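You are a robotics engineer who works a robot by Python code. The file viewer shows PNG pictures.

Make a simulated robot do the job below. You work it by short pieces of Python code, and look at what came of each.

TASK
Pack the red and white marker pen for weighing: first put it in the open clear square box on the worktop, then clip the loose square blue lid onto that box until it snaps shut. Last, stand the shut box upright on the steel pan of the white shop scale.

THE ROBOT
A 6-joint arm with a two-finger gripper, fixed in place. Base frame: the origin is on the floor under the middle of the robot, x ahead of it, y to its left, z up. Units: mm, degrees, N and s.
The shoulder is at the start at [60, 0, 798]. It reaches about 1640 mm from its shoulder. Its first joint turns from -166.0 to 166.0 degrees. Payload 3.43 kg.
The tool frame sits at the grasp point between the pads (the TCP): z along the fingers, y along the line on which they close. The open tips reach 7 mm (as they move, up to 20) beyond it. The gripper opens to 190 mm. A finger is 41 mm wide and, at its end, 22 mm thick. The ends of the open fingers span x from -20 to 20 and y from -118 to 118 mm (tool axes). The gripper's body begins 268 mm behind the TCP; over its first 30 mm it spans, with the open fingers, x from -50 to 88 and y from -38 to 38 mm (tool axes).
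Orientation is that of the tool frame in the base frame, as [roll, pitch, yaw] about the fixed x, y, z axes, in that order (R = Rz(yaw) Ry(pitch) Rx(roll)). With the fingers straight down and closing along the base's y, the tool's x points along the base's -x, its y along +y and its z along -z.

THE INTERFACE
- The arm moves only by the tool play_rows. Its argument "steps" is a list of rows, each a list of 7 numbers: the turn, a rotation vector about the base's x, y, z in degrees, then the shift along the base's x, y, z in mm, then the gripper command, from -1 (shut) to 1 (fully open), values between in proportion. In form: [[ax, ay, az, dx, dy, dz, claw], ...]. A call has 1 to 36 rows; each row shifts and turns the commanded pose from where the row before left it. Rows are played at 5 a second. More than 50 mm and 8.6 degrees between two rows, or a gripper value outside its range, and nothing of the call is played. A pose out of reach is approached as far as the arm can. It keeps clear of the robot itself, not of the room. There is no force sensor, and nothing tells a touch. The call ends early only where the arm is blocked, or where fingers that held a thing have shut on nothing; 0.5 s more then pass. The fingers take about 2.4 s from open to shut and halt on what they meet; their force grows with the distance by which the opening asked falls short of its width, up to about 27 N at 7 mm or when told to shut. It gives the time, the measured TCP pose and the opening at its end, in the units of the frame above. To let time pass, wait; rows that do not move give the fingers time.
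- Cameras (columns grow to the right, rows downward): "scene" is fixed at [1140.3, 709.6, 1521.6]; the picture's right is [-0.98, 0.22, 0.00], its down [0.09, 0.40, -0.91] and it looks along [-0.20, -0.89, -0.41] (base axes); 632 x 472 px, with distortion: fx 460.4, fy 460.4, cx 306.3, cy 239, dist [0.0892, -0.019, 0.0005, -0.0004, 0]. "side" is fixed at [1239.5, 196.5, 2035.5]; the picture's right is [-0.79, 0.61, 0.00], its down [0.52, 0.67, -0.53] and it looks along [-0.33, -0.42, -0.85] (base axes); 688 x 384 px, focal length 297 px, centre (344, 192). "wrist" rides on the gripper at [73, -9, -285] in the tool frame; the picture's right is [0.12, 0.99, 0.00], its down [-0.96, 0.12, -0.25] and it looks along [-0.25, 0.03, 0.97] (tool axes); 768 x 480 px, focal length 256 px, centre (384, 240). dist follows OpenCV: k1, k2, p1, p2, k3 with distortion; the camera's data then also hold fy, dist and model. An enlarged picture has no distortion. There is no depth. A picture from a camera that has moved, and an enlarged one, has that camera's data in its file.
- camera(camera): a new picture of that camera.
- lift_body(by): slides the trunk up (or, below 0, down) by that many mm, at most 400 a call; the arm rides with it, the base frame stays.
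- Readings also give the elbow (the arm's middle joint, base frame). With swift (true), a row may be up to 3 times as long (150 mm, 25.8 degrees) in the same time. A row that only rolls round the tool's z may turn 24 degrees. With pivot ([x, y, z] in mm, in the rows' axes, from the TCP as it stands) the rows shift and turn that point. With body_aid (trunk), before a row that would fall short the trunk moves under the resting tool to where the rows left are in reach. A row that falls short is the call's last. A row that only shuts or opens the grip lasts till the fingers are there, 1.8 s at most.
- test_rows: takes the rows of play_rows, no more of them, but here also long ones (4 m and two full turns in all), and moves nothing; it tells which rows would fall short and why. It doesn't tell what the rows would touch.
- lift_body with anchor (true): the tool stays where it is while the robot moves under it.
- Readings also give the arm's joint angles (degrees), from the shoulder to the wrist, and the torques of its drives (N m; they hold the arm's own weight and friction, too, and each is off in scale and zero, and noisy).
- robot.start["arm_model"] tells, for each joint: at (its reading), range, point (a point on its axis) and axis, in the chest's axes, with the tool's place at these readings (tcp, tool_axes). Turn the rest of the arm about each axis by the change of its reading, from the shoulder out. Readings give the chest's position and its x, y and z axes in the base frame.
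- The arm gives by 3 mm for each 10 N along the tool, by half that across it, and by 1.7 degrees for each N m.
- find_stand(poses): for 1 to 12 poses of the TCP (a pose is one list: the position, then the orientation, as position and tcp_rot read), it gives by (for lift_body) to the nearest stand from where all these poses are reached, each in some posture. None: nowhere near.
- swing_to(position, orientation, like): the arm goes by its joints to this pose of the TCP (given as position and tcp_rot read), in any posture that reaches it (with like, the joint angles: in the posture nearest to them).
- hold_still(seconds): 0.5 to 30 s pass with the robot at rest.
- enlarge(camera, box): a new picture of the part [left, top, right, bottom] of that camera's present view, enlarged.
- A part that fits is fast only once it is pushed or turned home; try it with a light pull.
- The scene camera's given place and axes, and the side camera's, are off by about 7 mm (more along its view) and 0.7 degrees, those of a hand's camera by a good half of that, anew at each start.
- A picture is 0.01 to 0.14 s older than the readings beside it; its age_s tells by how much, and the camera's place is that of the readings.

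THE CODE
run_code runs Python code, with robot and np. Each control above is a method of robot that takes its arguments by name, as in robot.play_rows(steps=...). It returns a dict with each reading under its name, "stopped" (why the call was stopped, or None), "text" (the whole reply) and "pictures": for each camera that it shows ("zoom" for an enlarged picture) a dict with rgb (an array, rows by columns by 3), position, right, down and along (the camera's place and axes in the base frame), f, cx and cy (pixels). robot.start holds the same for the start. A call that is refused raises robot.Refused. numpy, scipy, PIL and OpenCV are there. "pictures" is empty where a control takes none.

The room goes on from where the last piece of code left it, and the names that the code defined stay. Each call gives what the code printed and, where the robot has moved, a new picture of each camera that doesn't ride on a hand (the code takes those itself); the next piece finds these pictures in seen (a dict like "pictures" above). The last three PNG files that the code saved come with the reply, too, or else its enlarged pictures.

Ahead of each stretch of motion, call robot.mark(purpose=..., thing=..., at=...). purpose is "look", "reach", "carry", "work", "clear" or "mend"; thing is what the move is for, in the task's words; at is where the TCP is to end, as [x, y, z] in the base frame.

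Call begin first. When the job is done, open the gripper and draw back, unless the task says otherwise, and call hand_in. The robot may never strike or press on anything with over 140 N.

Request:
begin()

```text
The code runs in /workdir/runs/start0.
time_s: 0.0
position: [36.2, -589.0, 1241.3]
tcp_rot: [-179.9, 0.1, -180.0]
width: 190.1
joint angles: [92.3, 4.1, 0.0, 73.5, 0.0, 102.4, -92.4]
joint torques: [-1.2, -20.58, 0.44, -19.86, 0.12, -0.1, 0.32]
elbow: [55.4, -97.2, 1497.8]
trunk travel left (down, up): [-173.0, 67.0]
chest position: [-0.0, -0.4, 799.1]
chest axes: [[1.0, 0.0004, 0.0], [-0.0004, 1.0, 0.0001], [0.0, -0.0001, 1.0]]
at 0 s; pictures: scene, side
```

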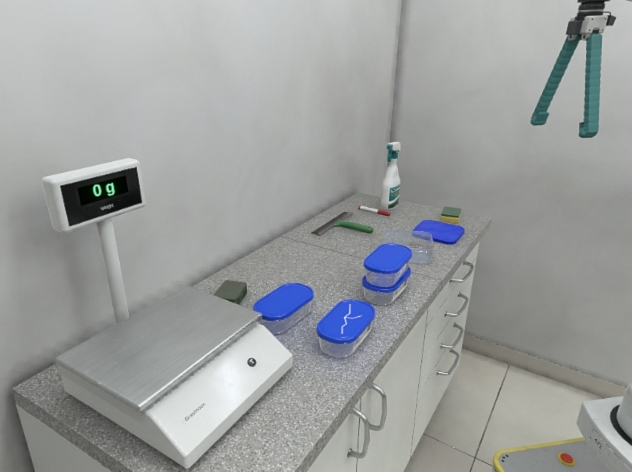

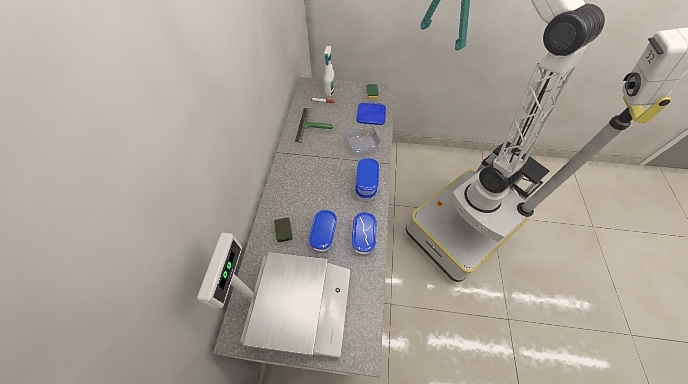

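```python
print(robot.start.keys())
print(robot.start['arm_model'])
print(robot.start['text'])
for k,p in robot.start['pictures'].items():
    print(k,{a:b for a,b in p.items() if a!='rgb'})
r1=robot.enlarge(camera='scene',box=[340,180,480,285])
r2=robot.enlarge(camera='side',box=[295,75,405,165])
r3=robot.camera(camera='wrist')
from PIL import Image
Image.fromarray(r1['pictures']['zoom']['rgb']).save('a.png')
Image.fromarray(r2['pictures']['zoom']['rgb']).save('b.png')
Image.fromarray(r3['pictures']['wrist']['rgb']).save('c.png')
for r in (r1,r2,r3):
  for k,p in r['pictures'].items():
    print(k,p['rgb'].shape,{a:b for a,b in p.items() if a!='rgb'})
```

```text
dict_keys(['stopped', 'text', 'time_s', 'position', 'tcp_rot', 'width', 'joint angles', 'joint torques', 'elbow', 'trunk travel left (down, up)', 'chest position', 'chest axes', 'pictures', 'arm_model'])
{'at': [92.34, 4.11, 0.0, 73.51, 0.0, 102.38, -92.36], 'range': [[-164.0, 164.0], [-84.0, 118.0], [0.0, 0.0], [2.0, 147.0], [-164.0, 164.0], [-115.0, 115.0], [-172.0, 172.0]], 'point': [[60.0, 0.1, -214.3], [60.0, 0.1, 0.1], [59.4, -15.1, 211.8], [56.0, -97.9, 702.5], [49.9, -247.7, 784.1], [36.0, -587.7, 858.9], [36.0, -587.7, 788.9]], 'axis': [[0.0, -0.0001, -1.0], [0.9992, -0.0408, 0.0], [0.0, 0.0, 0.0], [0.9992, -0.0408, 0.0], [-0.0398, -0.9759, 0.2145], [0.9992, -0.0408, -0.0001], [-0.0001, -0.0002, -1.0]], 'slides': [False, False, False, False, False, False, False], 'tcp': [36.0, -587.8, 443.9], 'tool_axes': [[-1.0, -0.0004, 0.0001], [-0.0004, 1.0, -0.0002], [-0.0001, -0.0002, -1.0]]}
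time_s: 0.0
position: [36.2, -589.0, 1241.3]
tcp_rot: [-179.9, 0.1, -180.0]
width: 190.1
joint angles: [92.3, 4.1, 0.0, 73.5, 0.0, 102.4, -92.4]
joint torques: [-1.2, -20.58, 0.44, -19.86, 0.12, -0.1, 0.32]
elbow: [55.4, -97.2, 1497.8]
trunk travel left (down, up): [-173.0, 67.0]
chest position: [-0.0, -0.4, 799.1]
chest axes: [[1.0, 0.0004, 0.0], [-0.0004, 1.0, 0.0001], [0.0, -0.0001, 1.0]]
scene {'position': array([1140.3,  709.6, 1521.6]), 'right': array([-0.9756,  0.2198,  0.    ]), 'down': array([ 0.0908,  0.4032, -0.9106]), 'along': array([-0.2001, -0.8883, -0.4133]), 'f': 460.4, 'cx': 306.3, 'cy': 239.0, 'fy': 460.4, 'dist': array([ 0.0892, -0.019 ,  0.0005, -0.0004,  0.    ]), 'model': 'radial', 'age_s': 0.096}
wrist {'position': array([ -35.6, -597.2, 1526.8]), 'right': array([-1.195e-01,  9.928e-01,  2.000e-04]), 'down': array([0.9617, 0.1158, 0.2485]), 'along': array([ 0.2467,  0.0299, -0.9686]), 'f': 255.5, 'cx': 384.0, 'cy': 240.0, 'age_s': 0.018}
side {'position': array([1239.5,  196.5, 2035.5]), 'right': array([-0.7886,  0.6149,  0.    ]), 'down': array([ 0.5203,  0.6673, -0.5329]), 'along': array([-0.3277, -0.4202, -0.8462]), 'f': 296.8, 'cx': 344.0, 'cy': 192.0, 'age_s': 0.06}
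zoom (472, 632, 3) {'position': array([1140.3,  709.6, 1521.6]), 'right': array([-0.9756,  0.2198,  0.    ]), 'down': array([ 0.0908,  0.4032, -0.9106]), 'along': array([-0.2001, -0.8883, -0.4133]), 'f': 2074.3, 'cx': -146.8, 'cy': 265.2, 'age_s': 0.096}
zoom (384, 688, 3) {'position': array([1239.5,  196.5, 2035.5]), 'right': array([-0.7886,  0.6149,  0.    ]), 'down': array([ 0.5203,  0.6673, -0.5329]), 'along': array([-0.3277, -0.4202, -0.8462]), 'f': 1266.3, 'cx': 318.4, 'cy': 499.2, 'age_s': 0.06}
wrist (480, 768, 3) {'position': array([ -35.6, -597.2, 1526.8]), 'right': array([-1.195e-01,  9.928e-01,  2.000e-04]), 'down': array([0.9617, 0.1158, 0.2485]), 'along': array([ 0.2467,  0.0299, -0.9686]), 'f': 255.5, 'cx': 384.0, 'cy': 240.0, 'age_s': 0.018}
at 0 s; pictures: a.png, b.png, c.png
```

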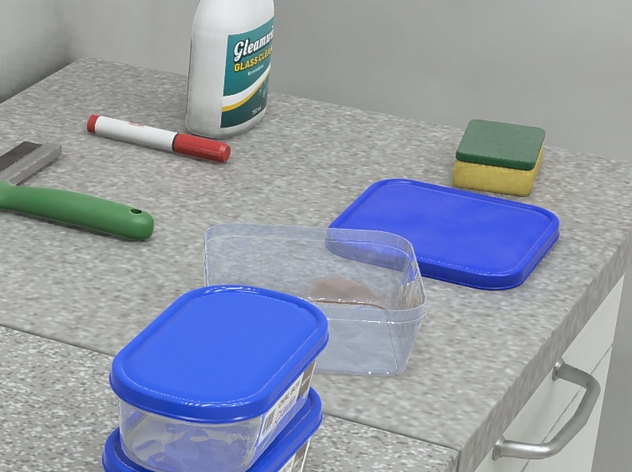

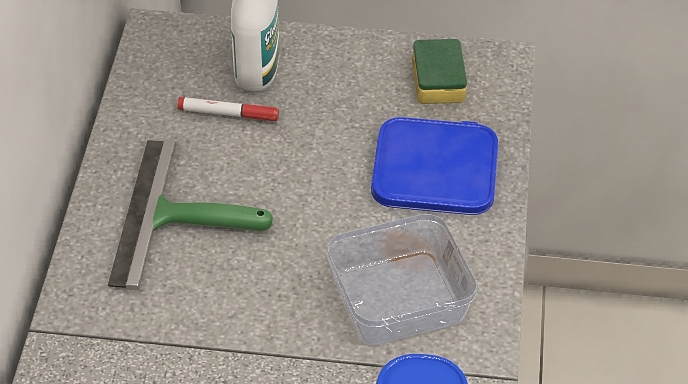

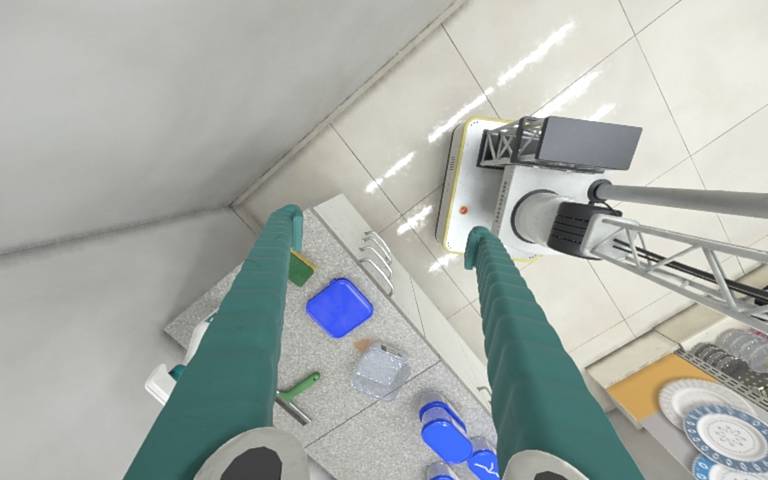

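```python
import cv2
from scipy.spatial.transform import Rotation as Rot
def ray(p,u,v):
    if 'dist' in p:
        K=np.array([[p['f'],0,p['cx']],[0,p.get('fy',p['f']),p['cy']],[0,0,1]])
        x,y=cv2.undistortPoints(np.array([[[u,v]]],float),K,np.array(p['dist']))[0,0]
    else:
        x=(u-p['cx'])/p['f'];y=(v-p['cy'])/p['f']
    d=x*np.array(p['right'])+y*np.array(p['down'])+np.array(p['along'])
    return np.array(p['position'],float),d/np.linalg.norm(d)
def onz(p,u,v,z):
    o,d=ray(p,u,v);return o+d*(z-o[2])/d[2]
def proj(p,X):
    X=np.atleast_2d(X)-np.array(p['position'])
    x=X@np.array(p['right']);y=X@np.array(p['down']);z=X@np.array(p['along'])
    x=x/z;y=y/z
    if 'dist' in p:
        k1,k2,p1,p2,k3=p['dist'];r2=x*x+y*y;s=1+k1*r2+k2*r2**2+k3*r2**3
        x,y=x*s+2*p1*x*y+p2*(r2+2*x*x),y*s+p1*(r2+2*y*y)+2*p2*x*y
    return np.stack([x*p['f']+p['cx'],y*p['f']+p['cy']],-1)
def tri(*obs):
    A=np.zeros((3,3));b=np.zeros(3);rs=[]
    for p,u,v in obs:
        o,d=ray(p,u,v);M=np.eye(3)-np.outer(d,d);A+=M;b+=M@o;rs.append((o,M))
    X=np.linalg.solve(A,b)
    return X.round(1),[round(float(np.linalg.norm(M@(X-o))),1) for o,M in rs]
def zoom(cam,box,name=None,up=1):
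    p=robot.enlarge(camera=cam,box=box)['pictures']['zoom']
    if name: 
        im=Image.fromarray(p['rgb'])
        if up!=1: im=im.resize((im.width*up,im.height*up),Image.LANCZOS)
        im.save(name)
    return p
W0=r3['pictures']['wrist'];Z1=r1['pictures']['zoom'];Z2=r2['pictures']['zoom']
A1=zoom('scene',[370,205,476,284],'a.png',2)
A2=zoom('side',[316,96,431,160],'b.png',2)
A3=zoom('wrist',[270,270,490,407],'c.png',2)
```

```text
at 0 s; pictures: a.png, b.png, c.png
```

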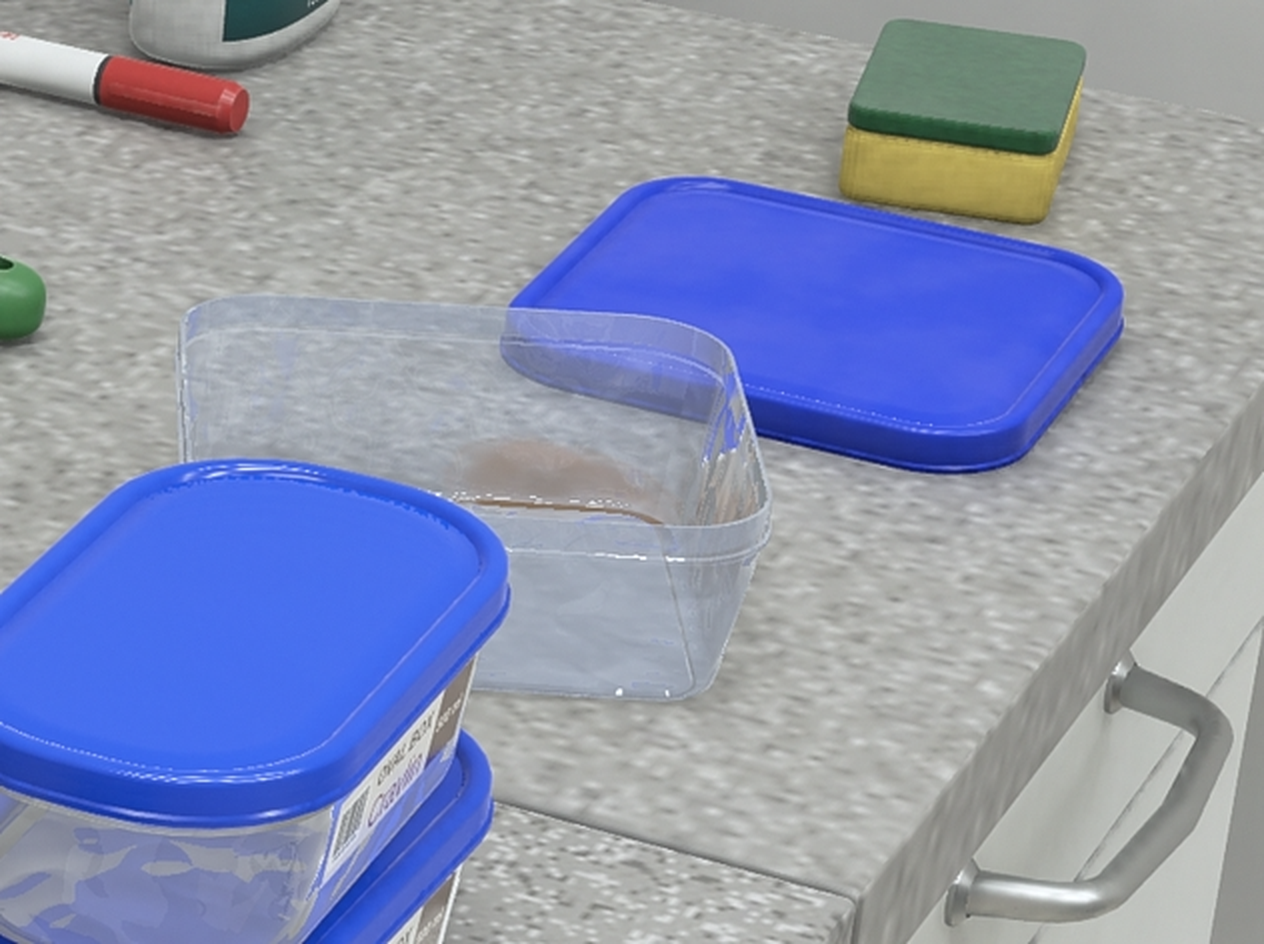

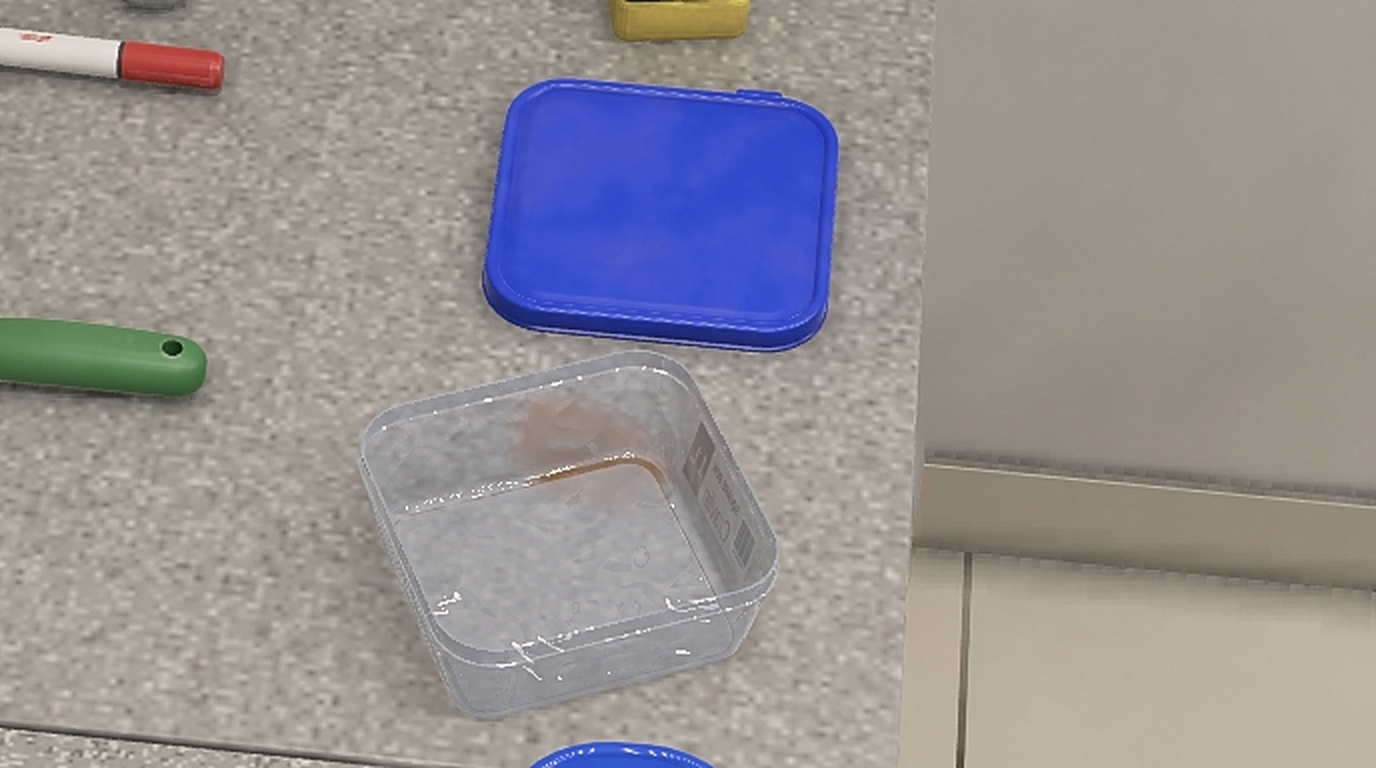

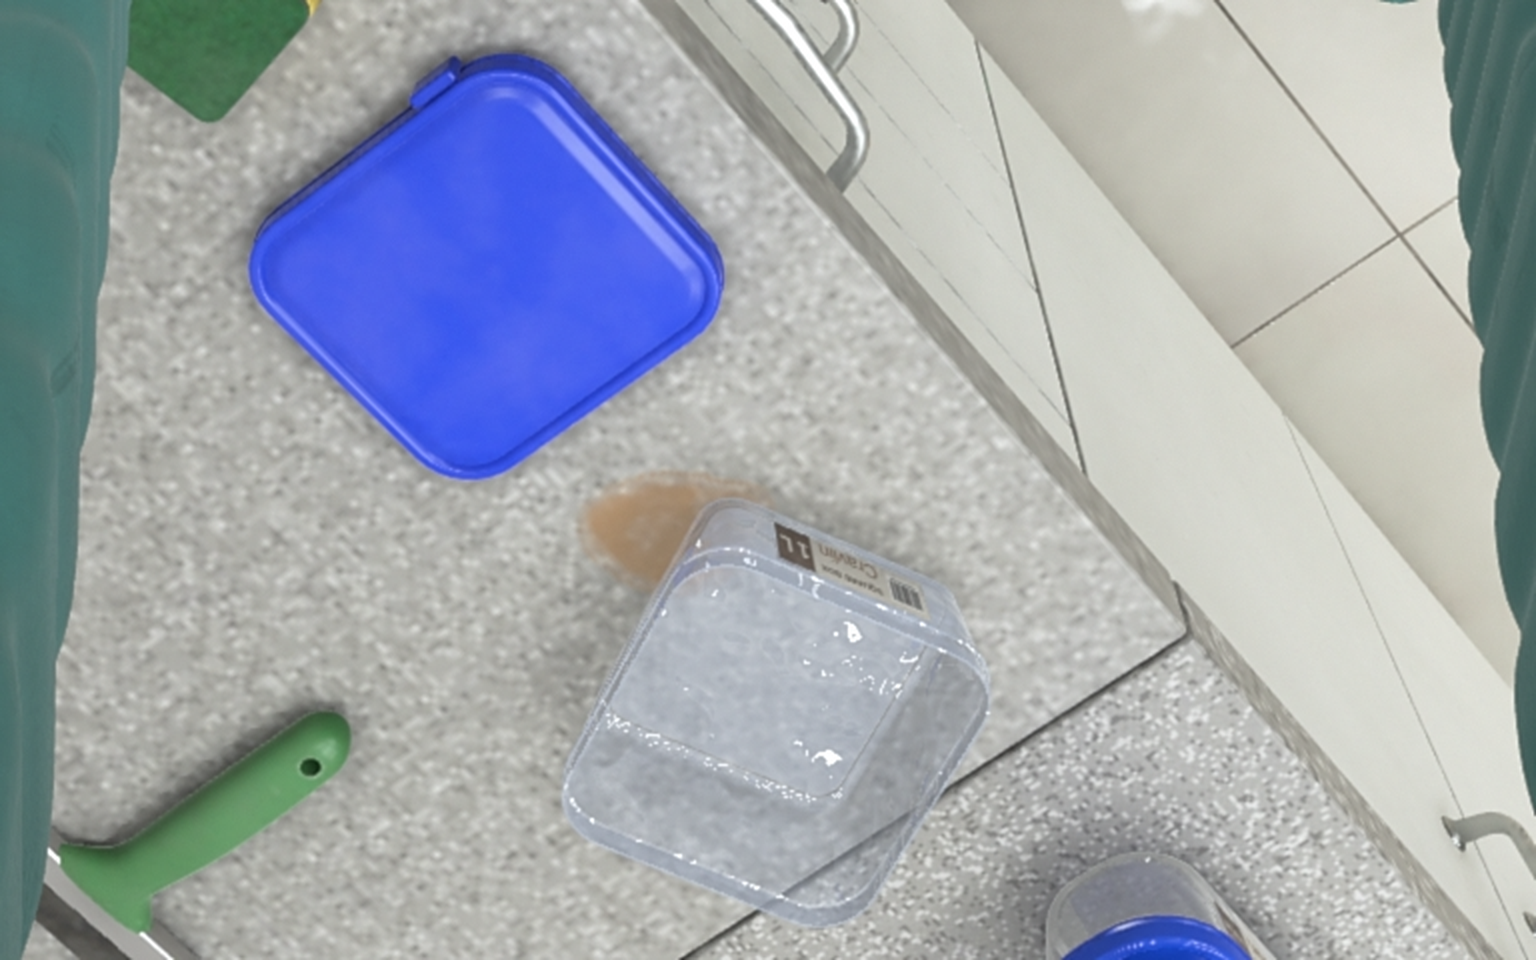

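```python
print('hole',tri((Z1,136,211),(Z2,261,213),(A3,311/2,767/2)))
print('hole',tri((Z1,136,211),(A3,311/2,767/2)),tri((Z2,261,213),(A3,311/2,767/2)),tri((Z1,136,211),(Z2,261,213)))
print('seam',tri((A1,857/2,897/2),(A3,1189/2,635/2),(Z2,519,377)))
print('tab',tri((A2,760/2,92/2),(A3,433/2,80/2)))
print('marker cap',tri((Z1,227,153),(Z2,277,115)),'band',tri((Z1,176,143),(Z2,242,110)),'tail',tri((Z1,89,124),(Z2,179,103)))
print('lid c',tri((A1,812/2,305/2),(A2,664/2,203/2),(A3,487/2,270/2)))
B1=zoom('scene',[30,260,320,472],'a.png',2)
B2=zoom('side',[180,220,440,370],'b.png',2)
B3=zoom('side',[285,40,400,125],'c.png',2)
```

```text
hole (array([ 587.6, -740.2,  880.6]), [9.8, 13.3, 6.0])
hole (array([ 586.4, -732.4,  878.5]), [3.8, 3.8]) (array([ 590.5, -741.2,  886.2]), [8.8, 8.8]) (array([ 568.6, -779.5,  853.2]), [3.3, 3.3])
seam (array([ 494.4, -365.1,  856.7]), [7.8, 6.3, 11.6])
tab (array([ 266.9, -712.1,  878.2]), [8.5, 8.5])
marker cap (array([ 426.5, -933. ,  833.3]), [4.8, 4.8]) band (array([ 459. , -972.9,  831.3]), [3.5, 3.5]) tail (array([  520.6, -1038.8,   831.2]), [3.0, 3.0])
lid c (array([ 346.8, -684.4,  867.6]), [9.6, 13.7, 6.1])
at 0 s; pictures: a.png, b.png, c.png
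```

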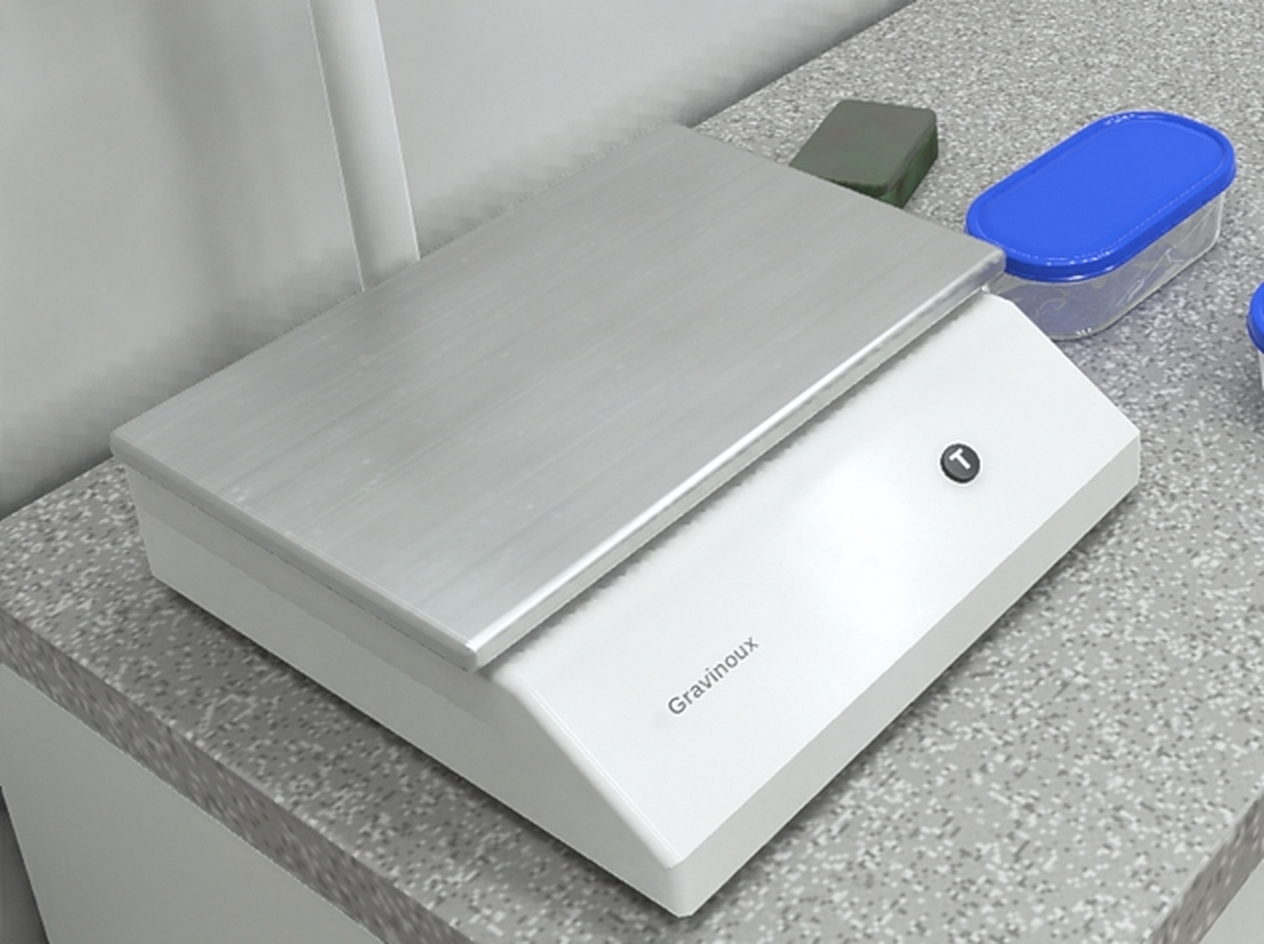

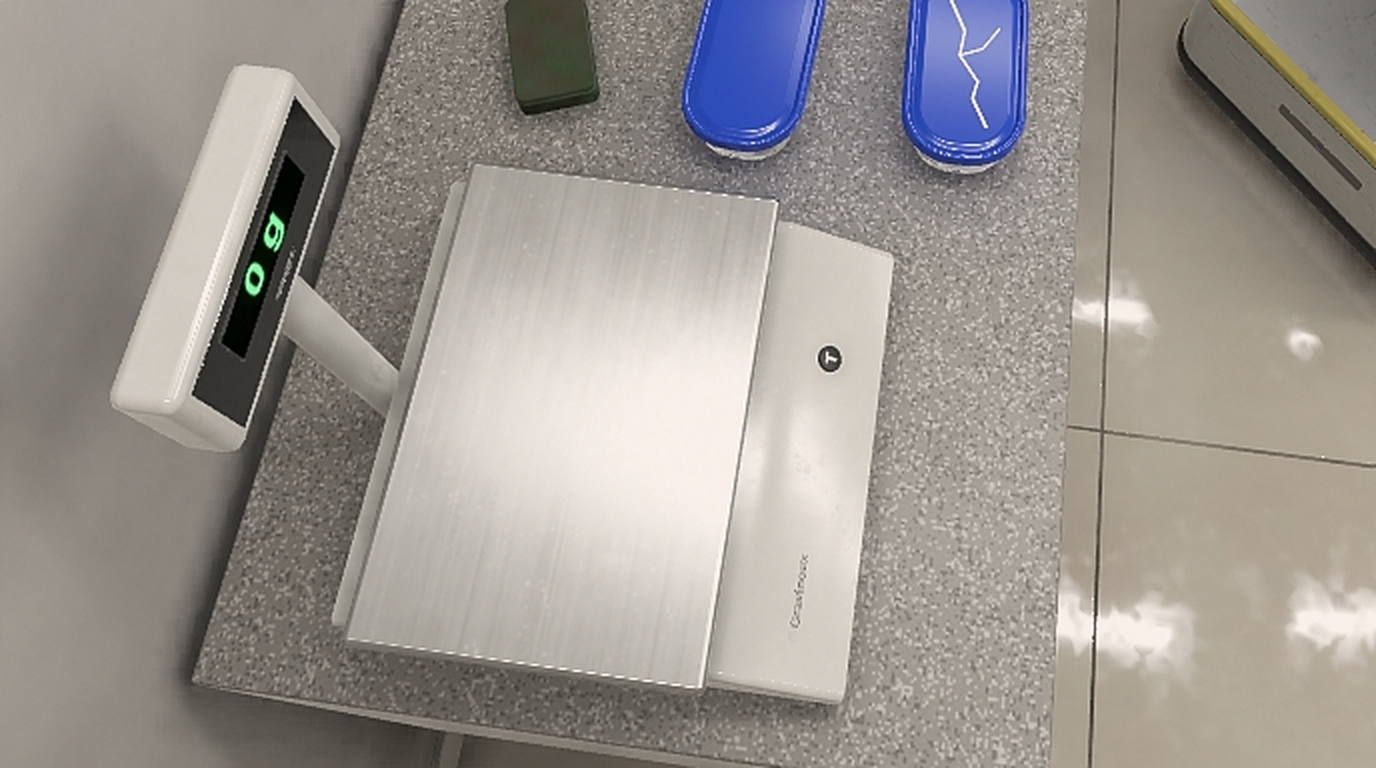

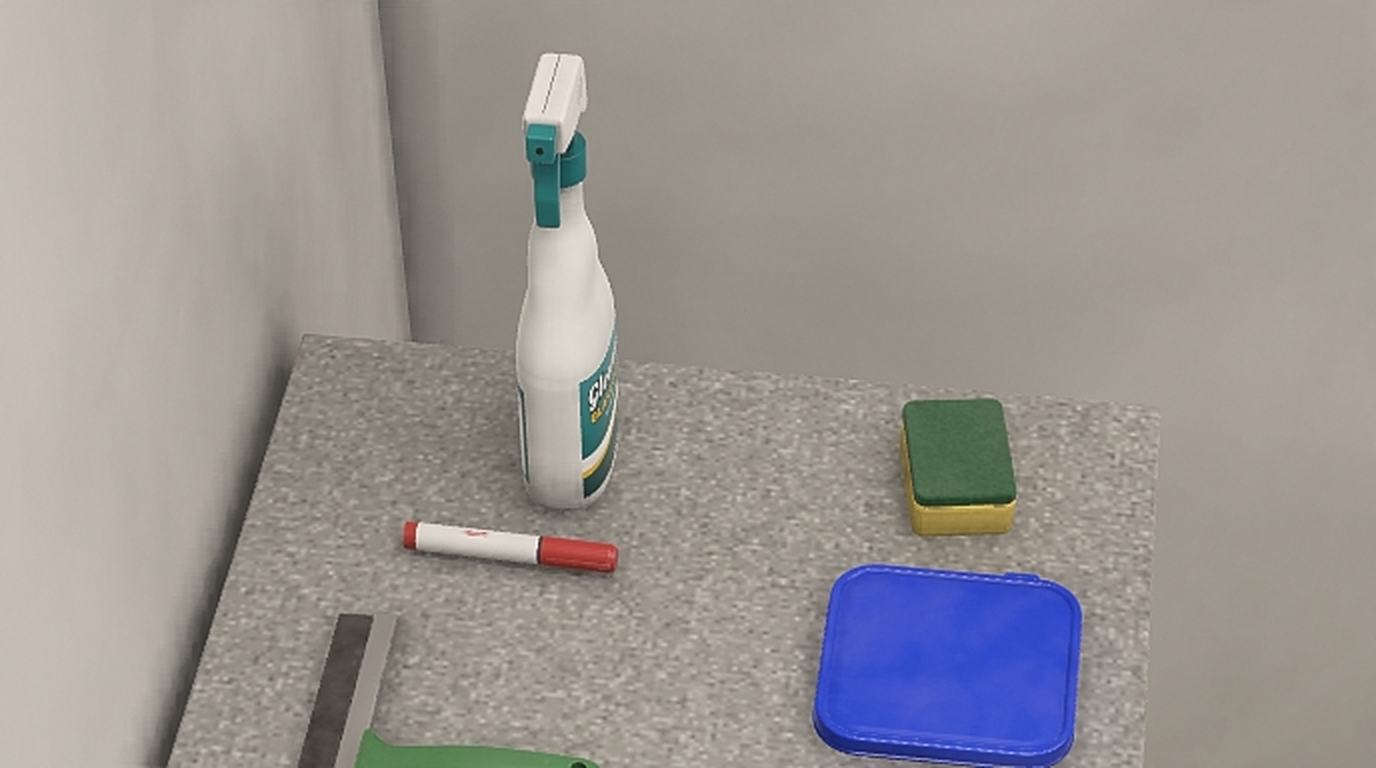

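```python
C1=zoom('scene',[480,0,632,150],'a.png',2)
C2=zoom('side',[390,0,505,64],'b.png',2)
C3=zoom('wrist',[130,180,430,420],'c.png',2)
```

```text
at 0 s; pictures: a.png, b.png, c.png
```

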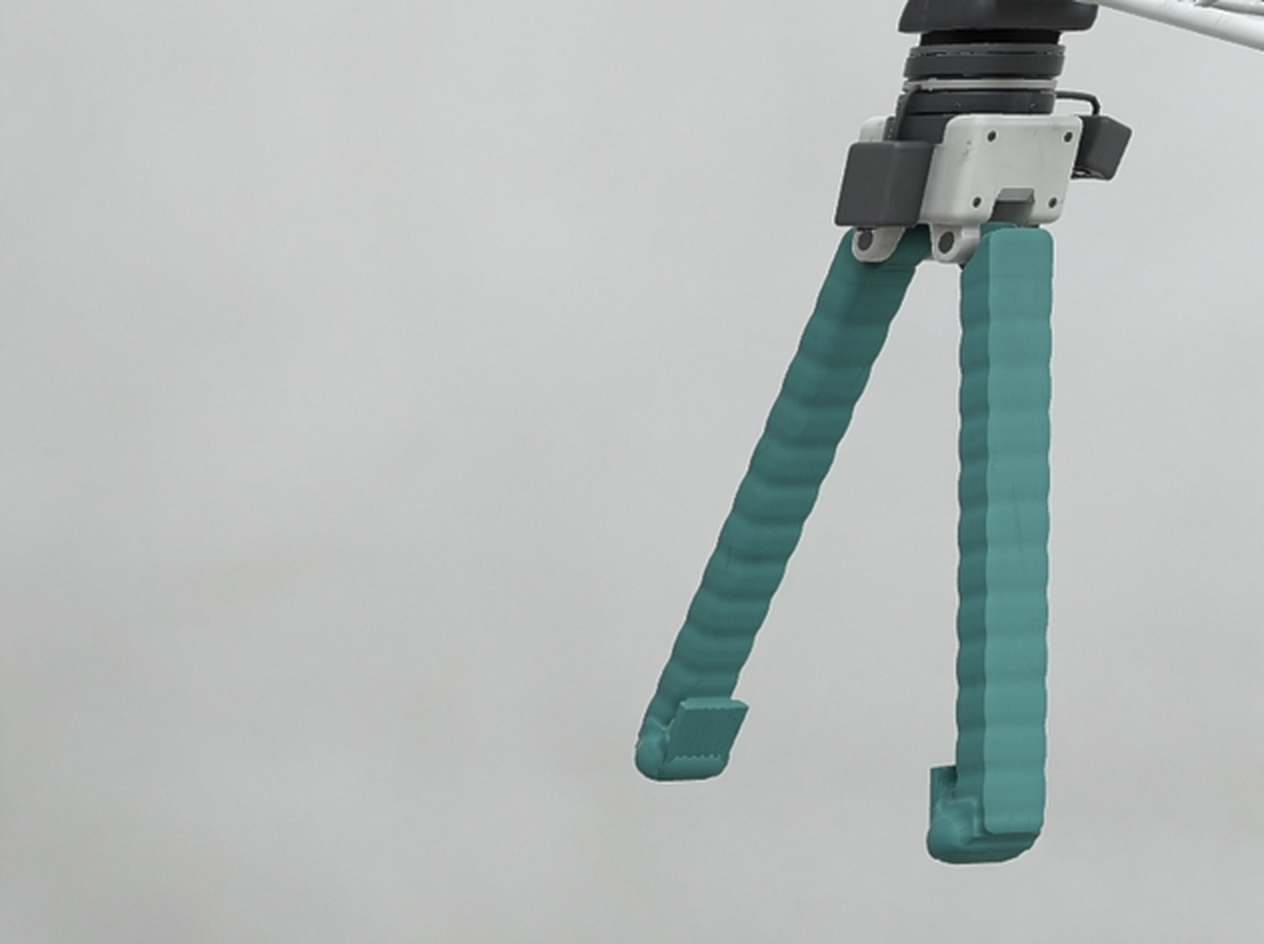

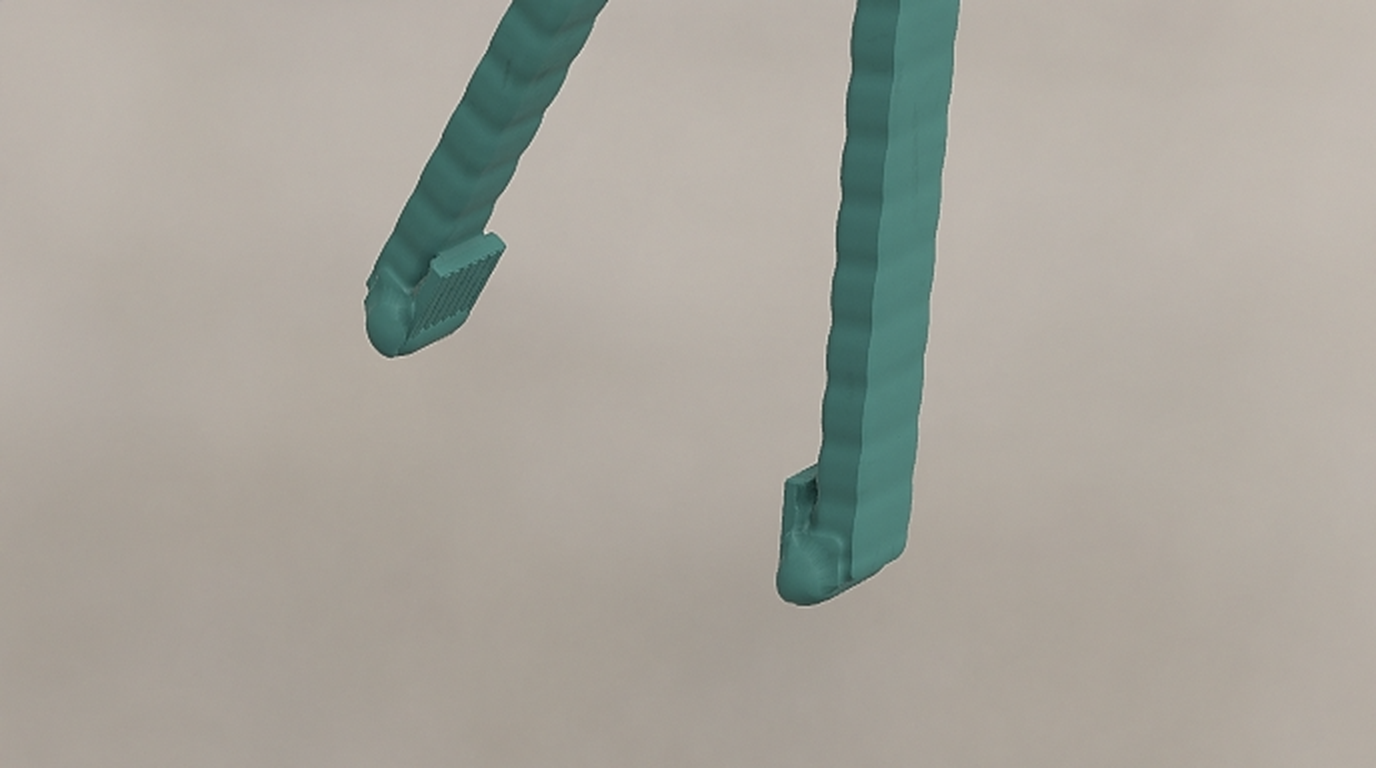

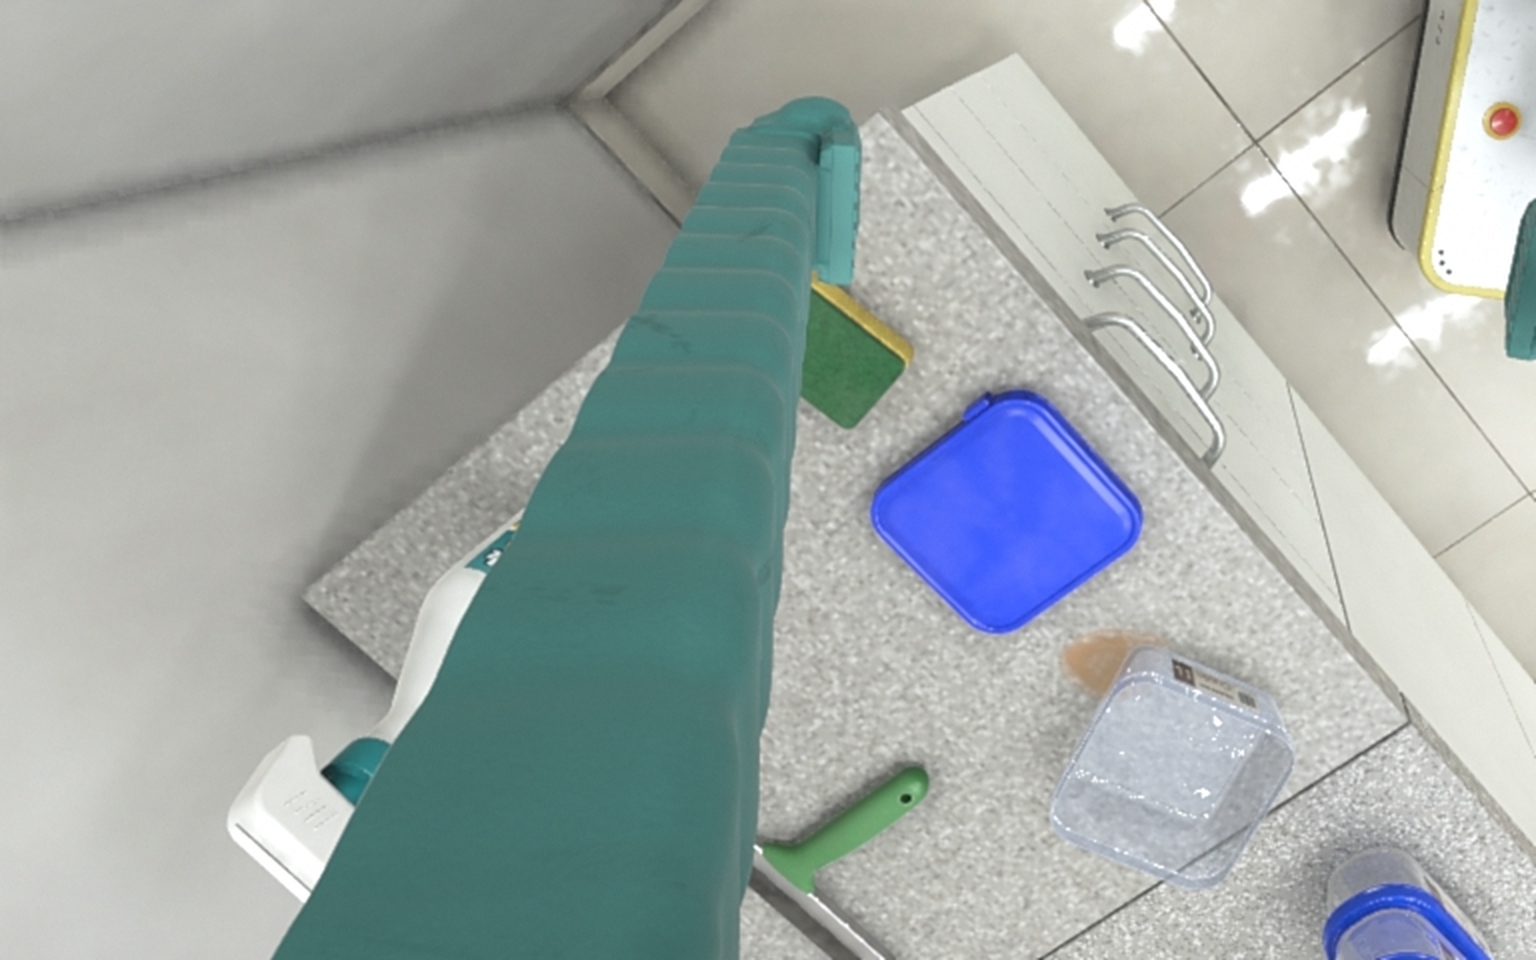

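```python
D1=zoom('scene',[290,235,450,365],'a.png',2)
D2=zoom('side',[260,140,460,260],'b.png',2)
D3=zoom('wrist',[390,385,530,480],'c.png',2)
```

```text
at 0 s; pictures: a.png, b.png, c.png
```

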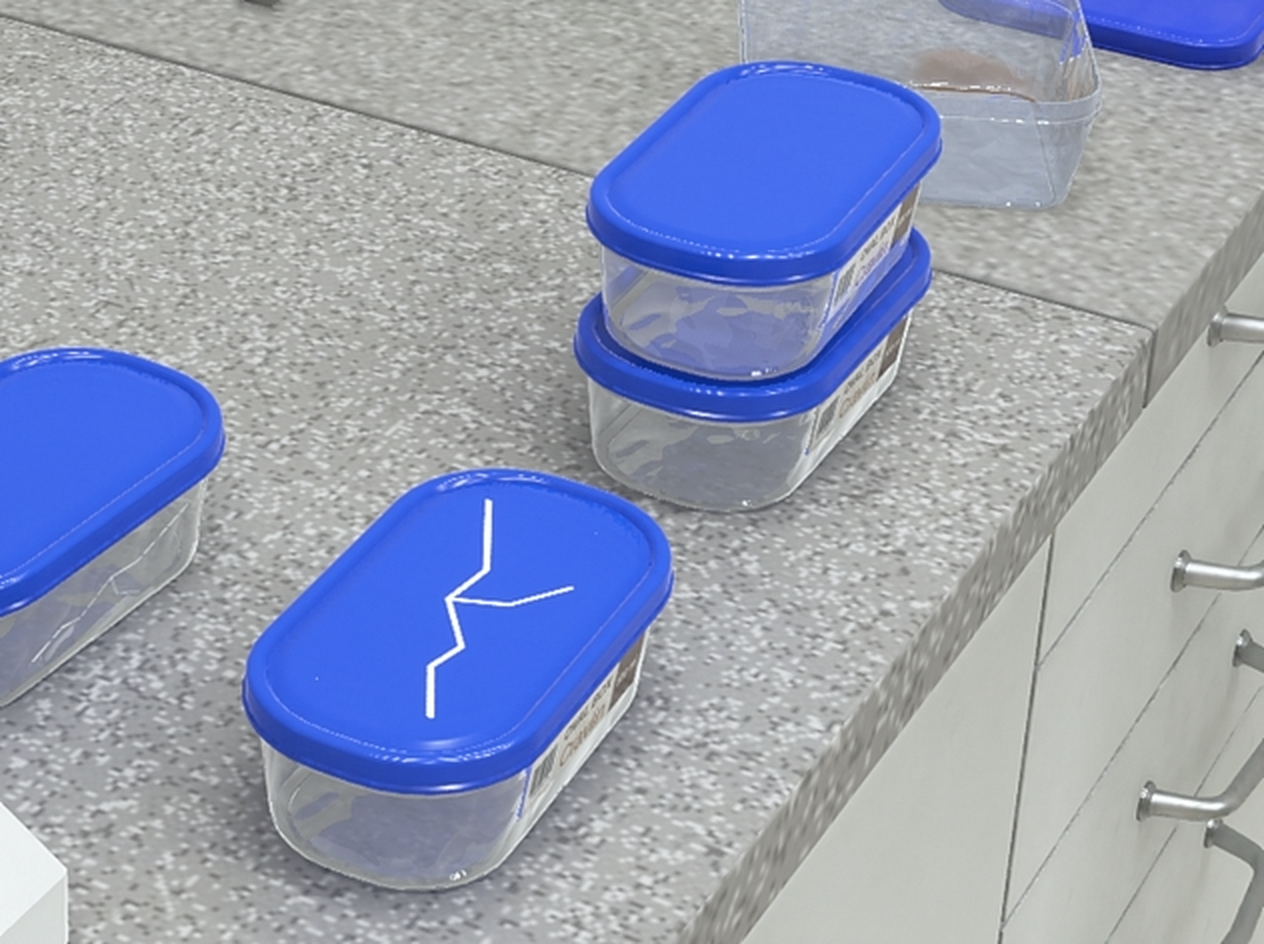

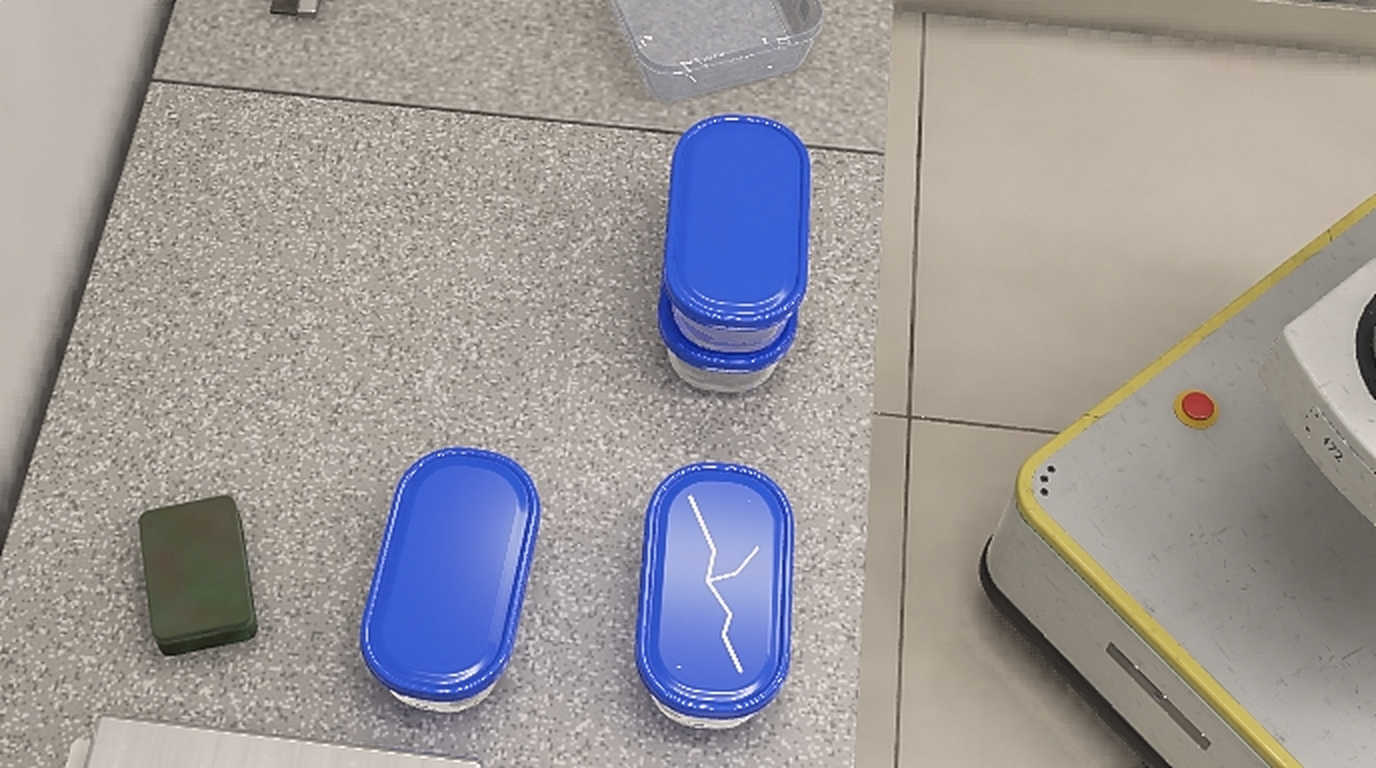

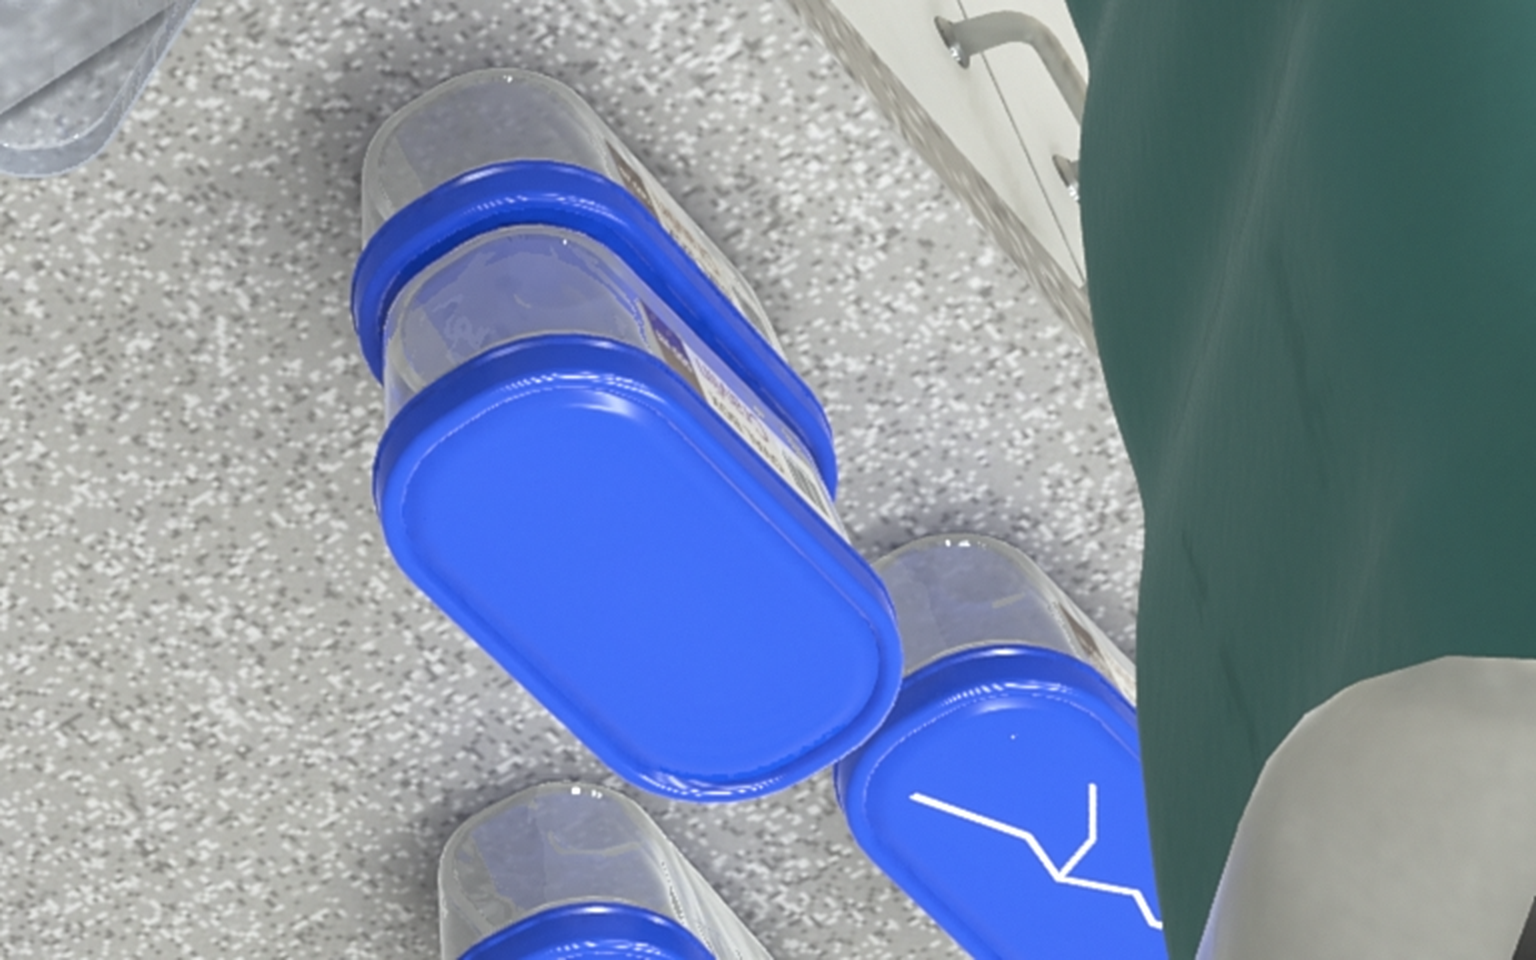

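```python
E1=zoom('wrist',[260,170,516,330],'a.png',2)
E2=zoom('scene',[515,75,620,153],'b.png',2)
E3=zoom('scene',[440,190,632,472],'c.png',2)
print(onz(D2,455,208,0),onz(C3,628,71.5,0),onz(C3,765,247,0))
```

```text
[ 2.10483749e+02 -4.72913044e+02  2.27373675e-13] [ 190.58617811 -460.45317723    0.        ] [714.18727734  67.67392403   0.        ]
at 0 s; pictures: a.png, b.png, c.png
```

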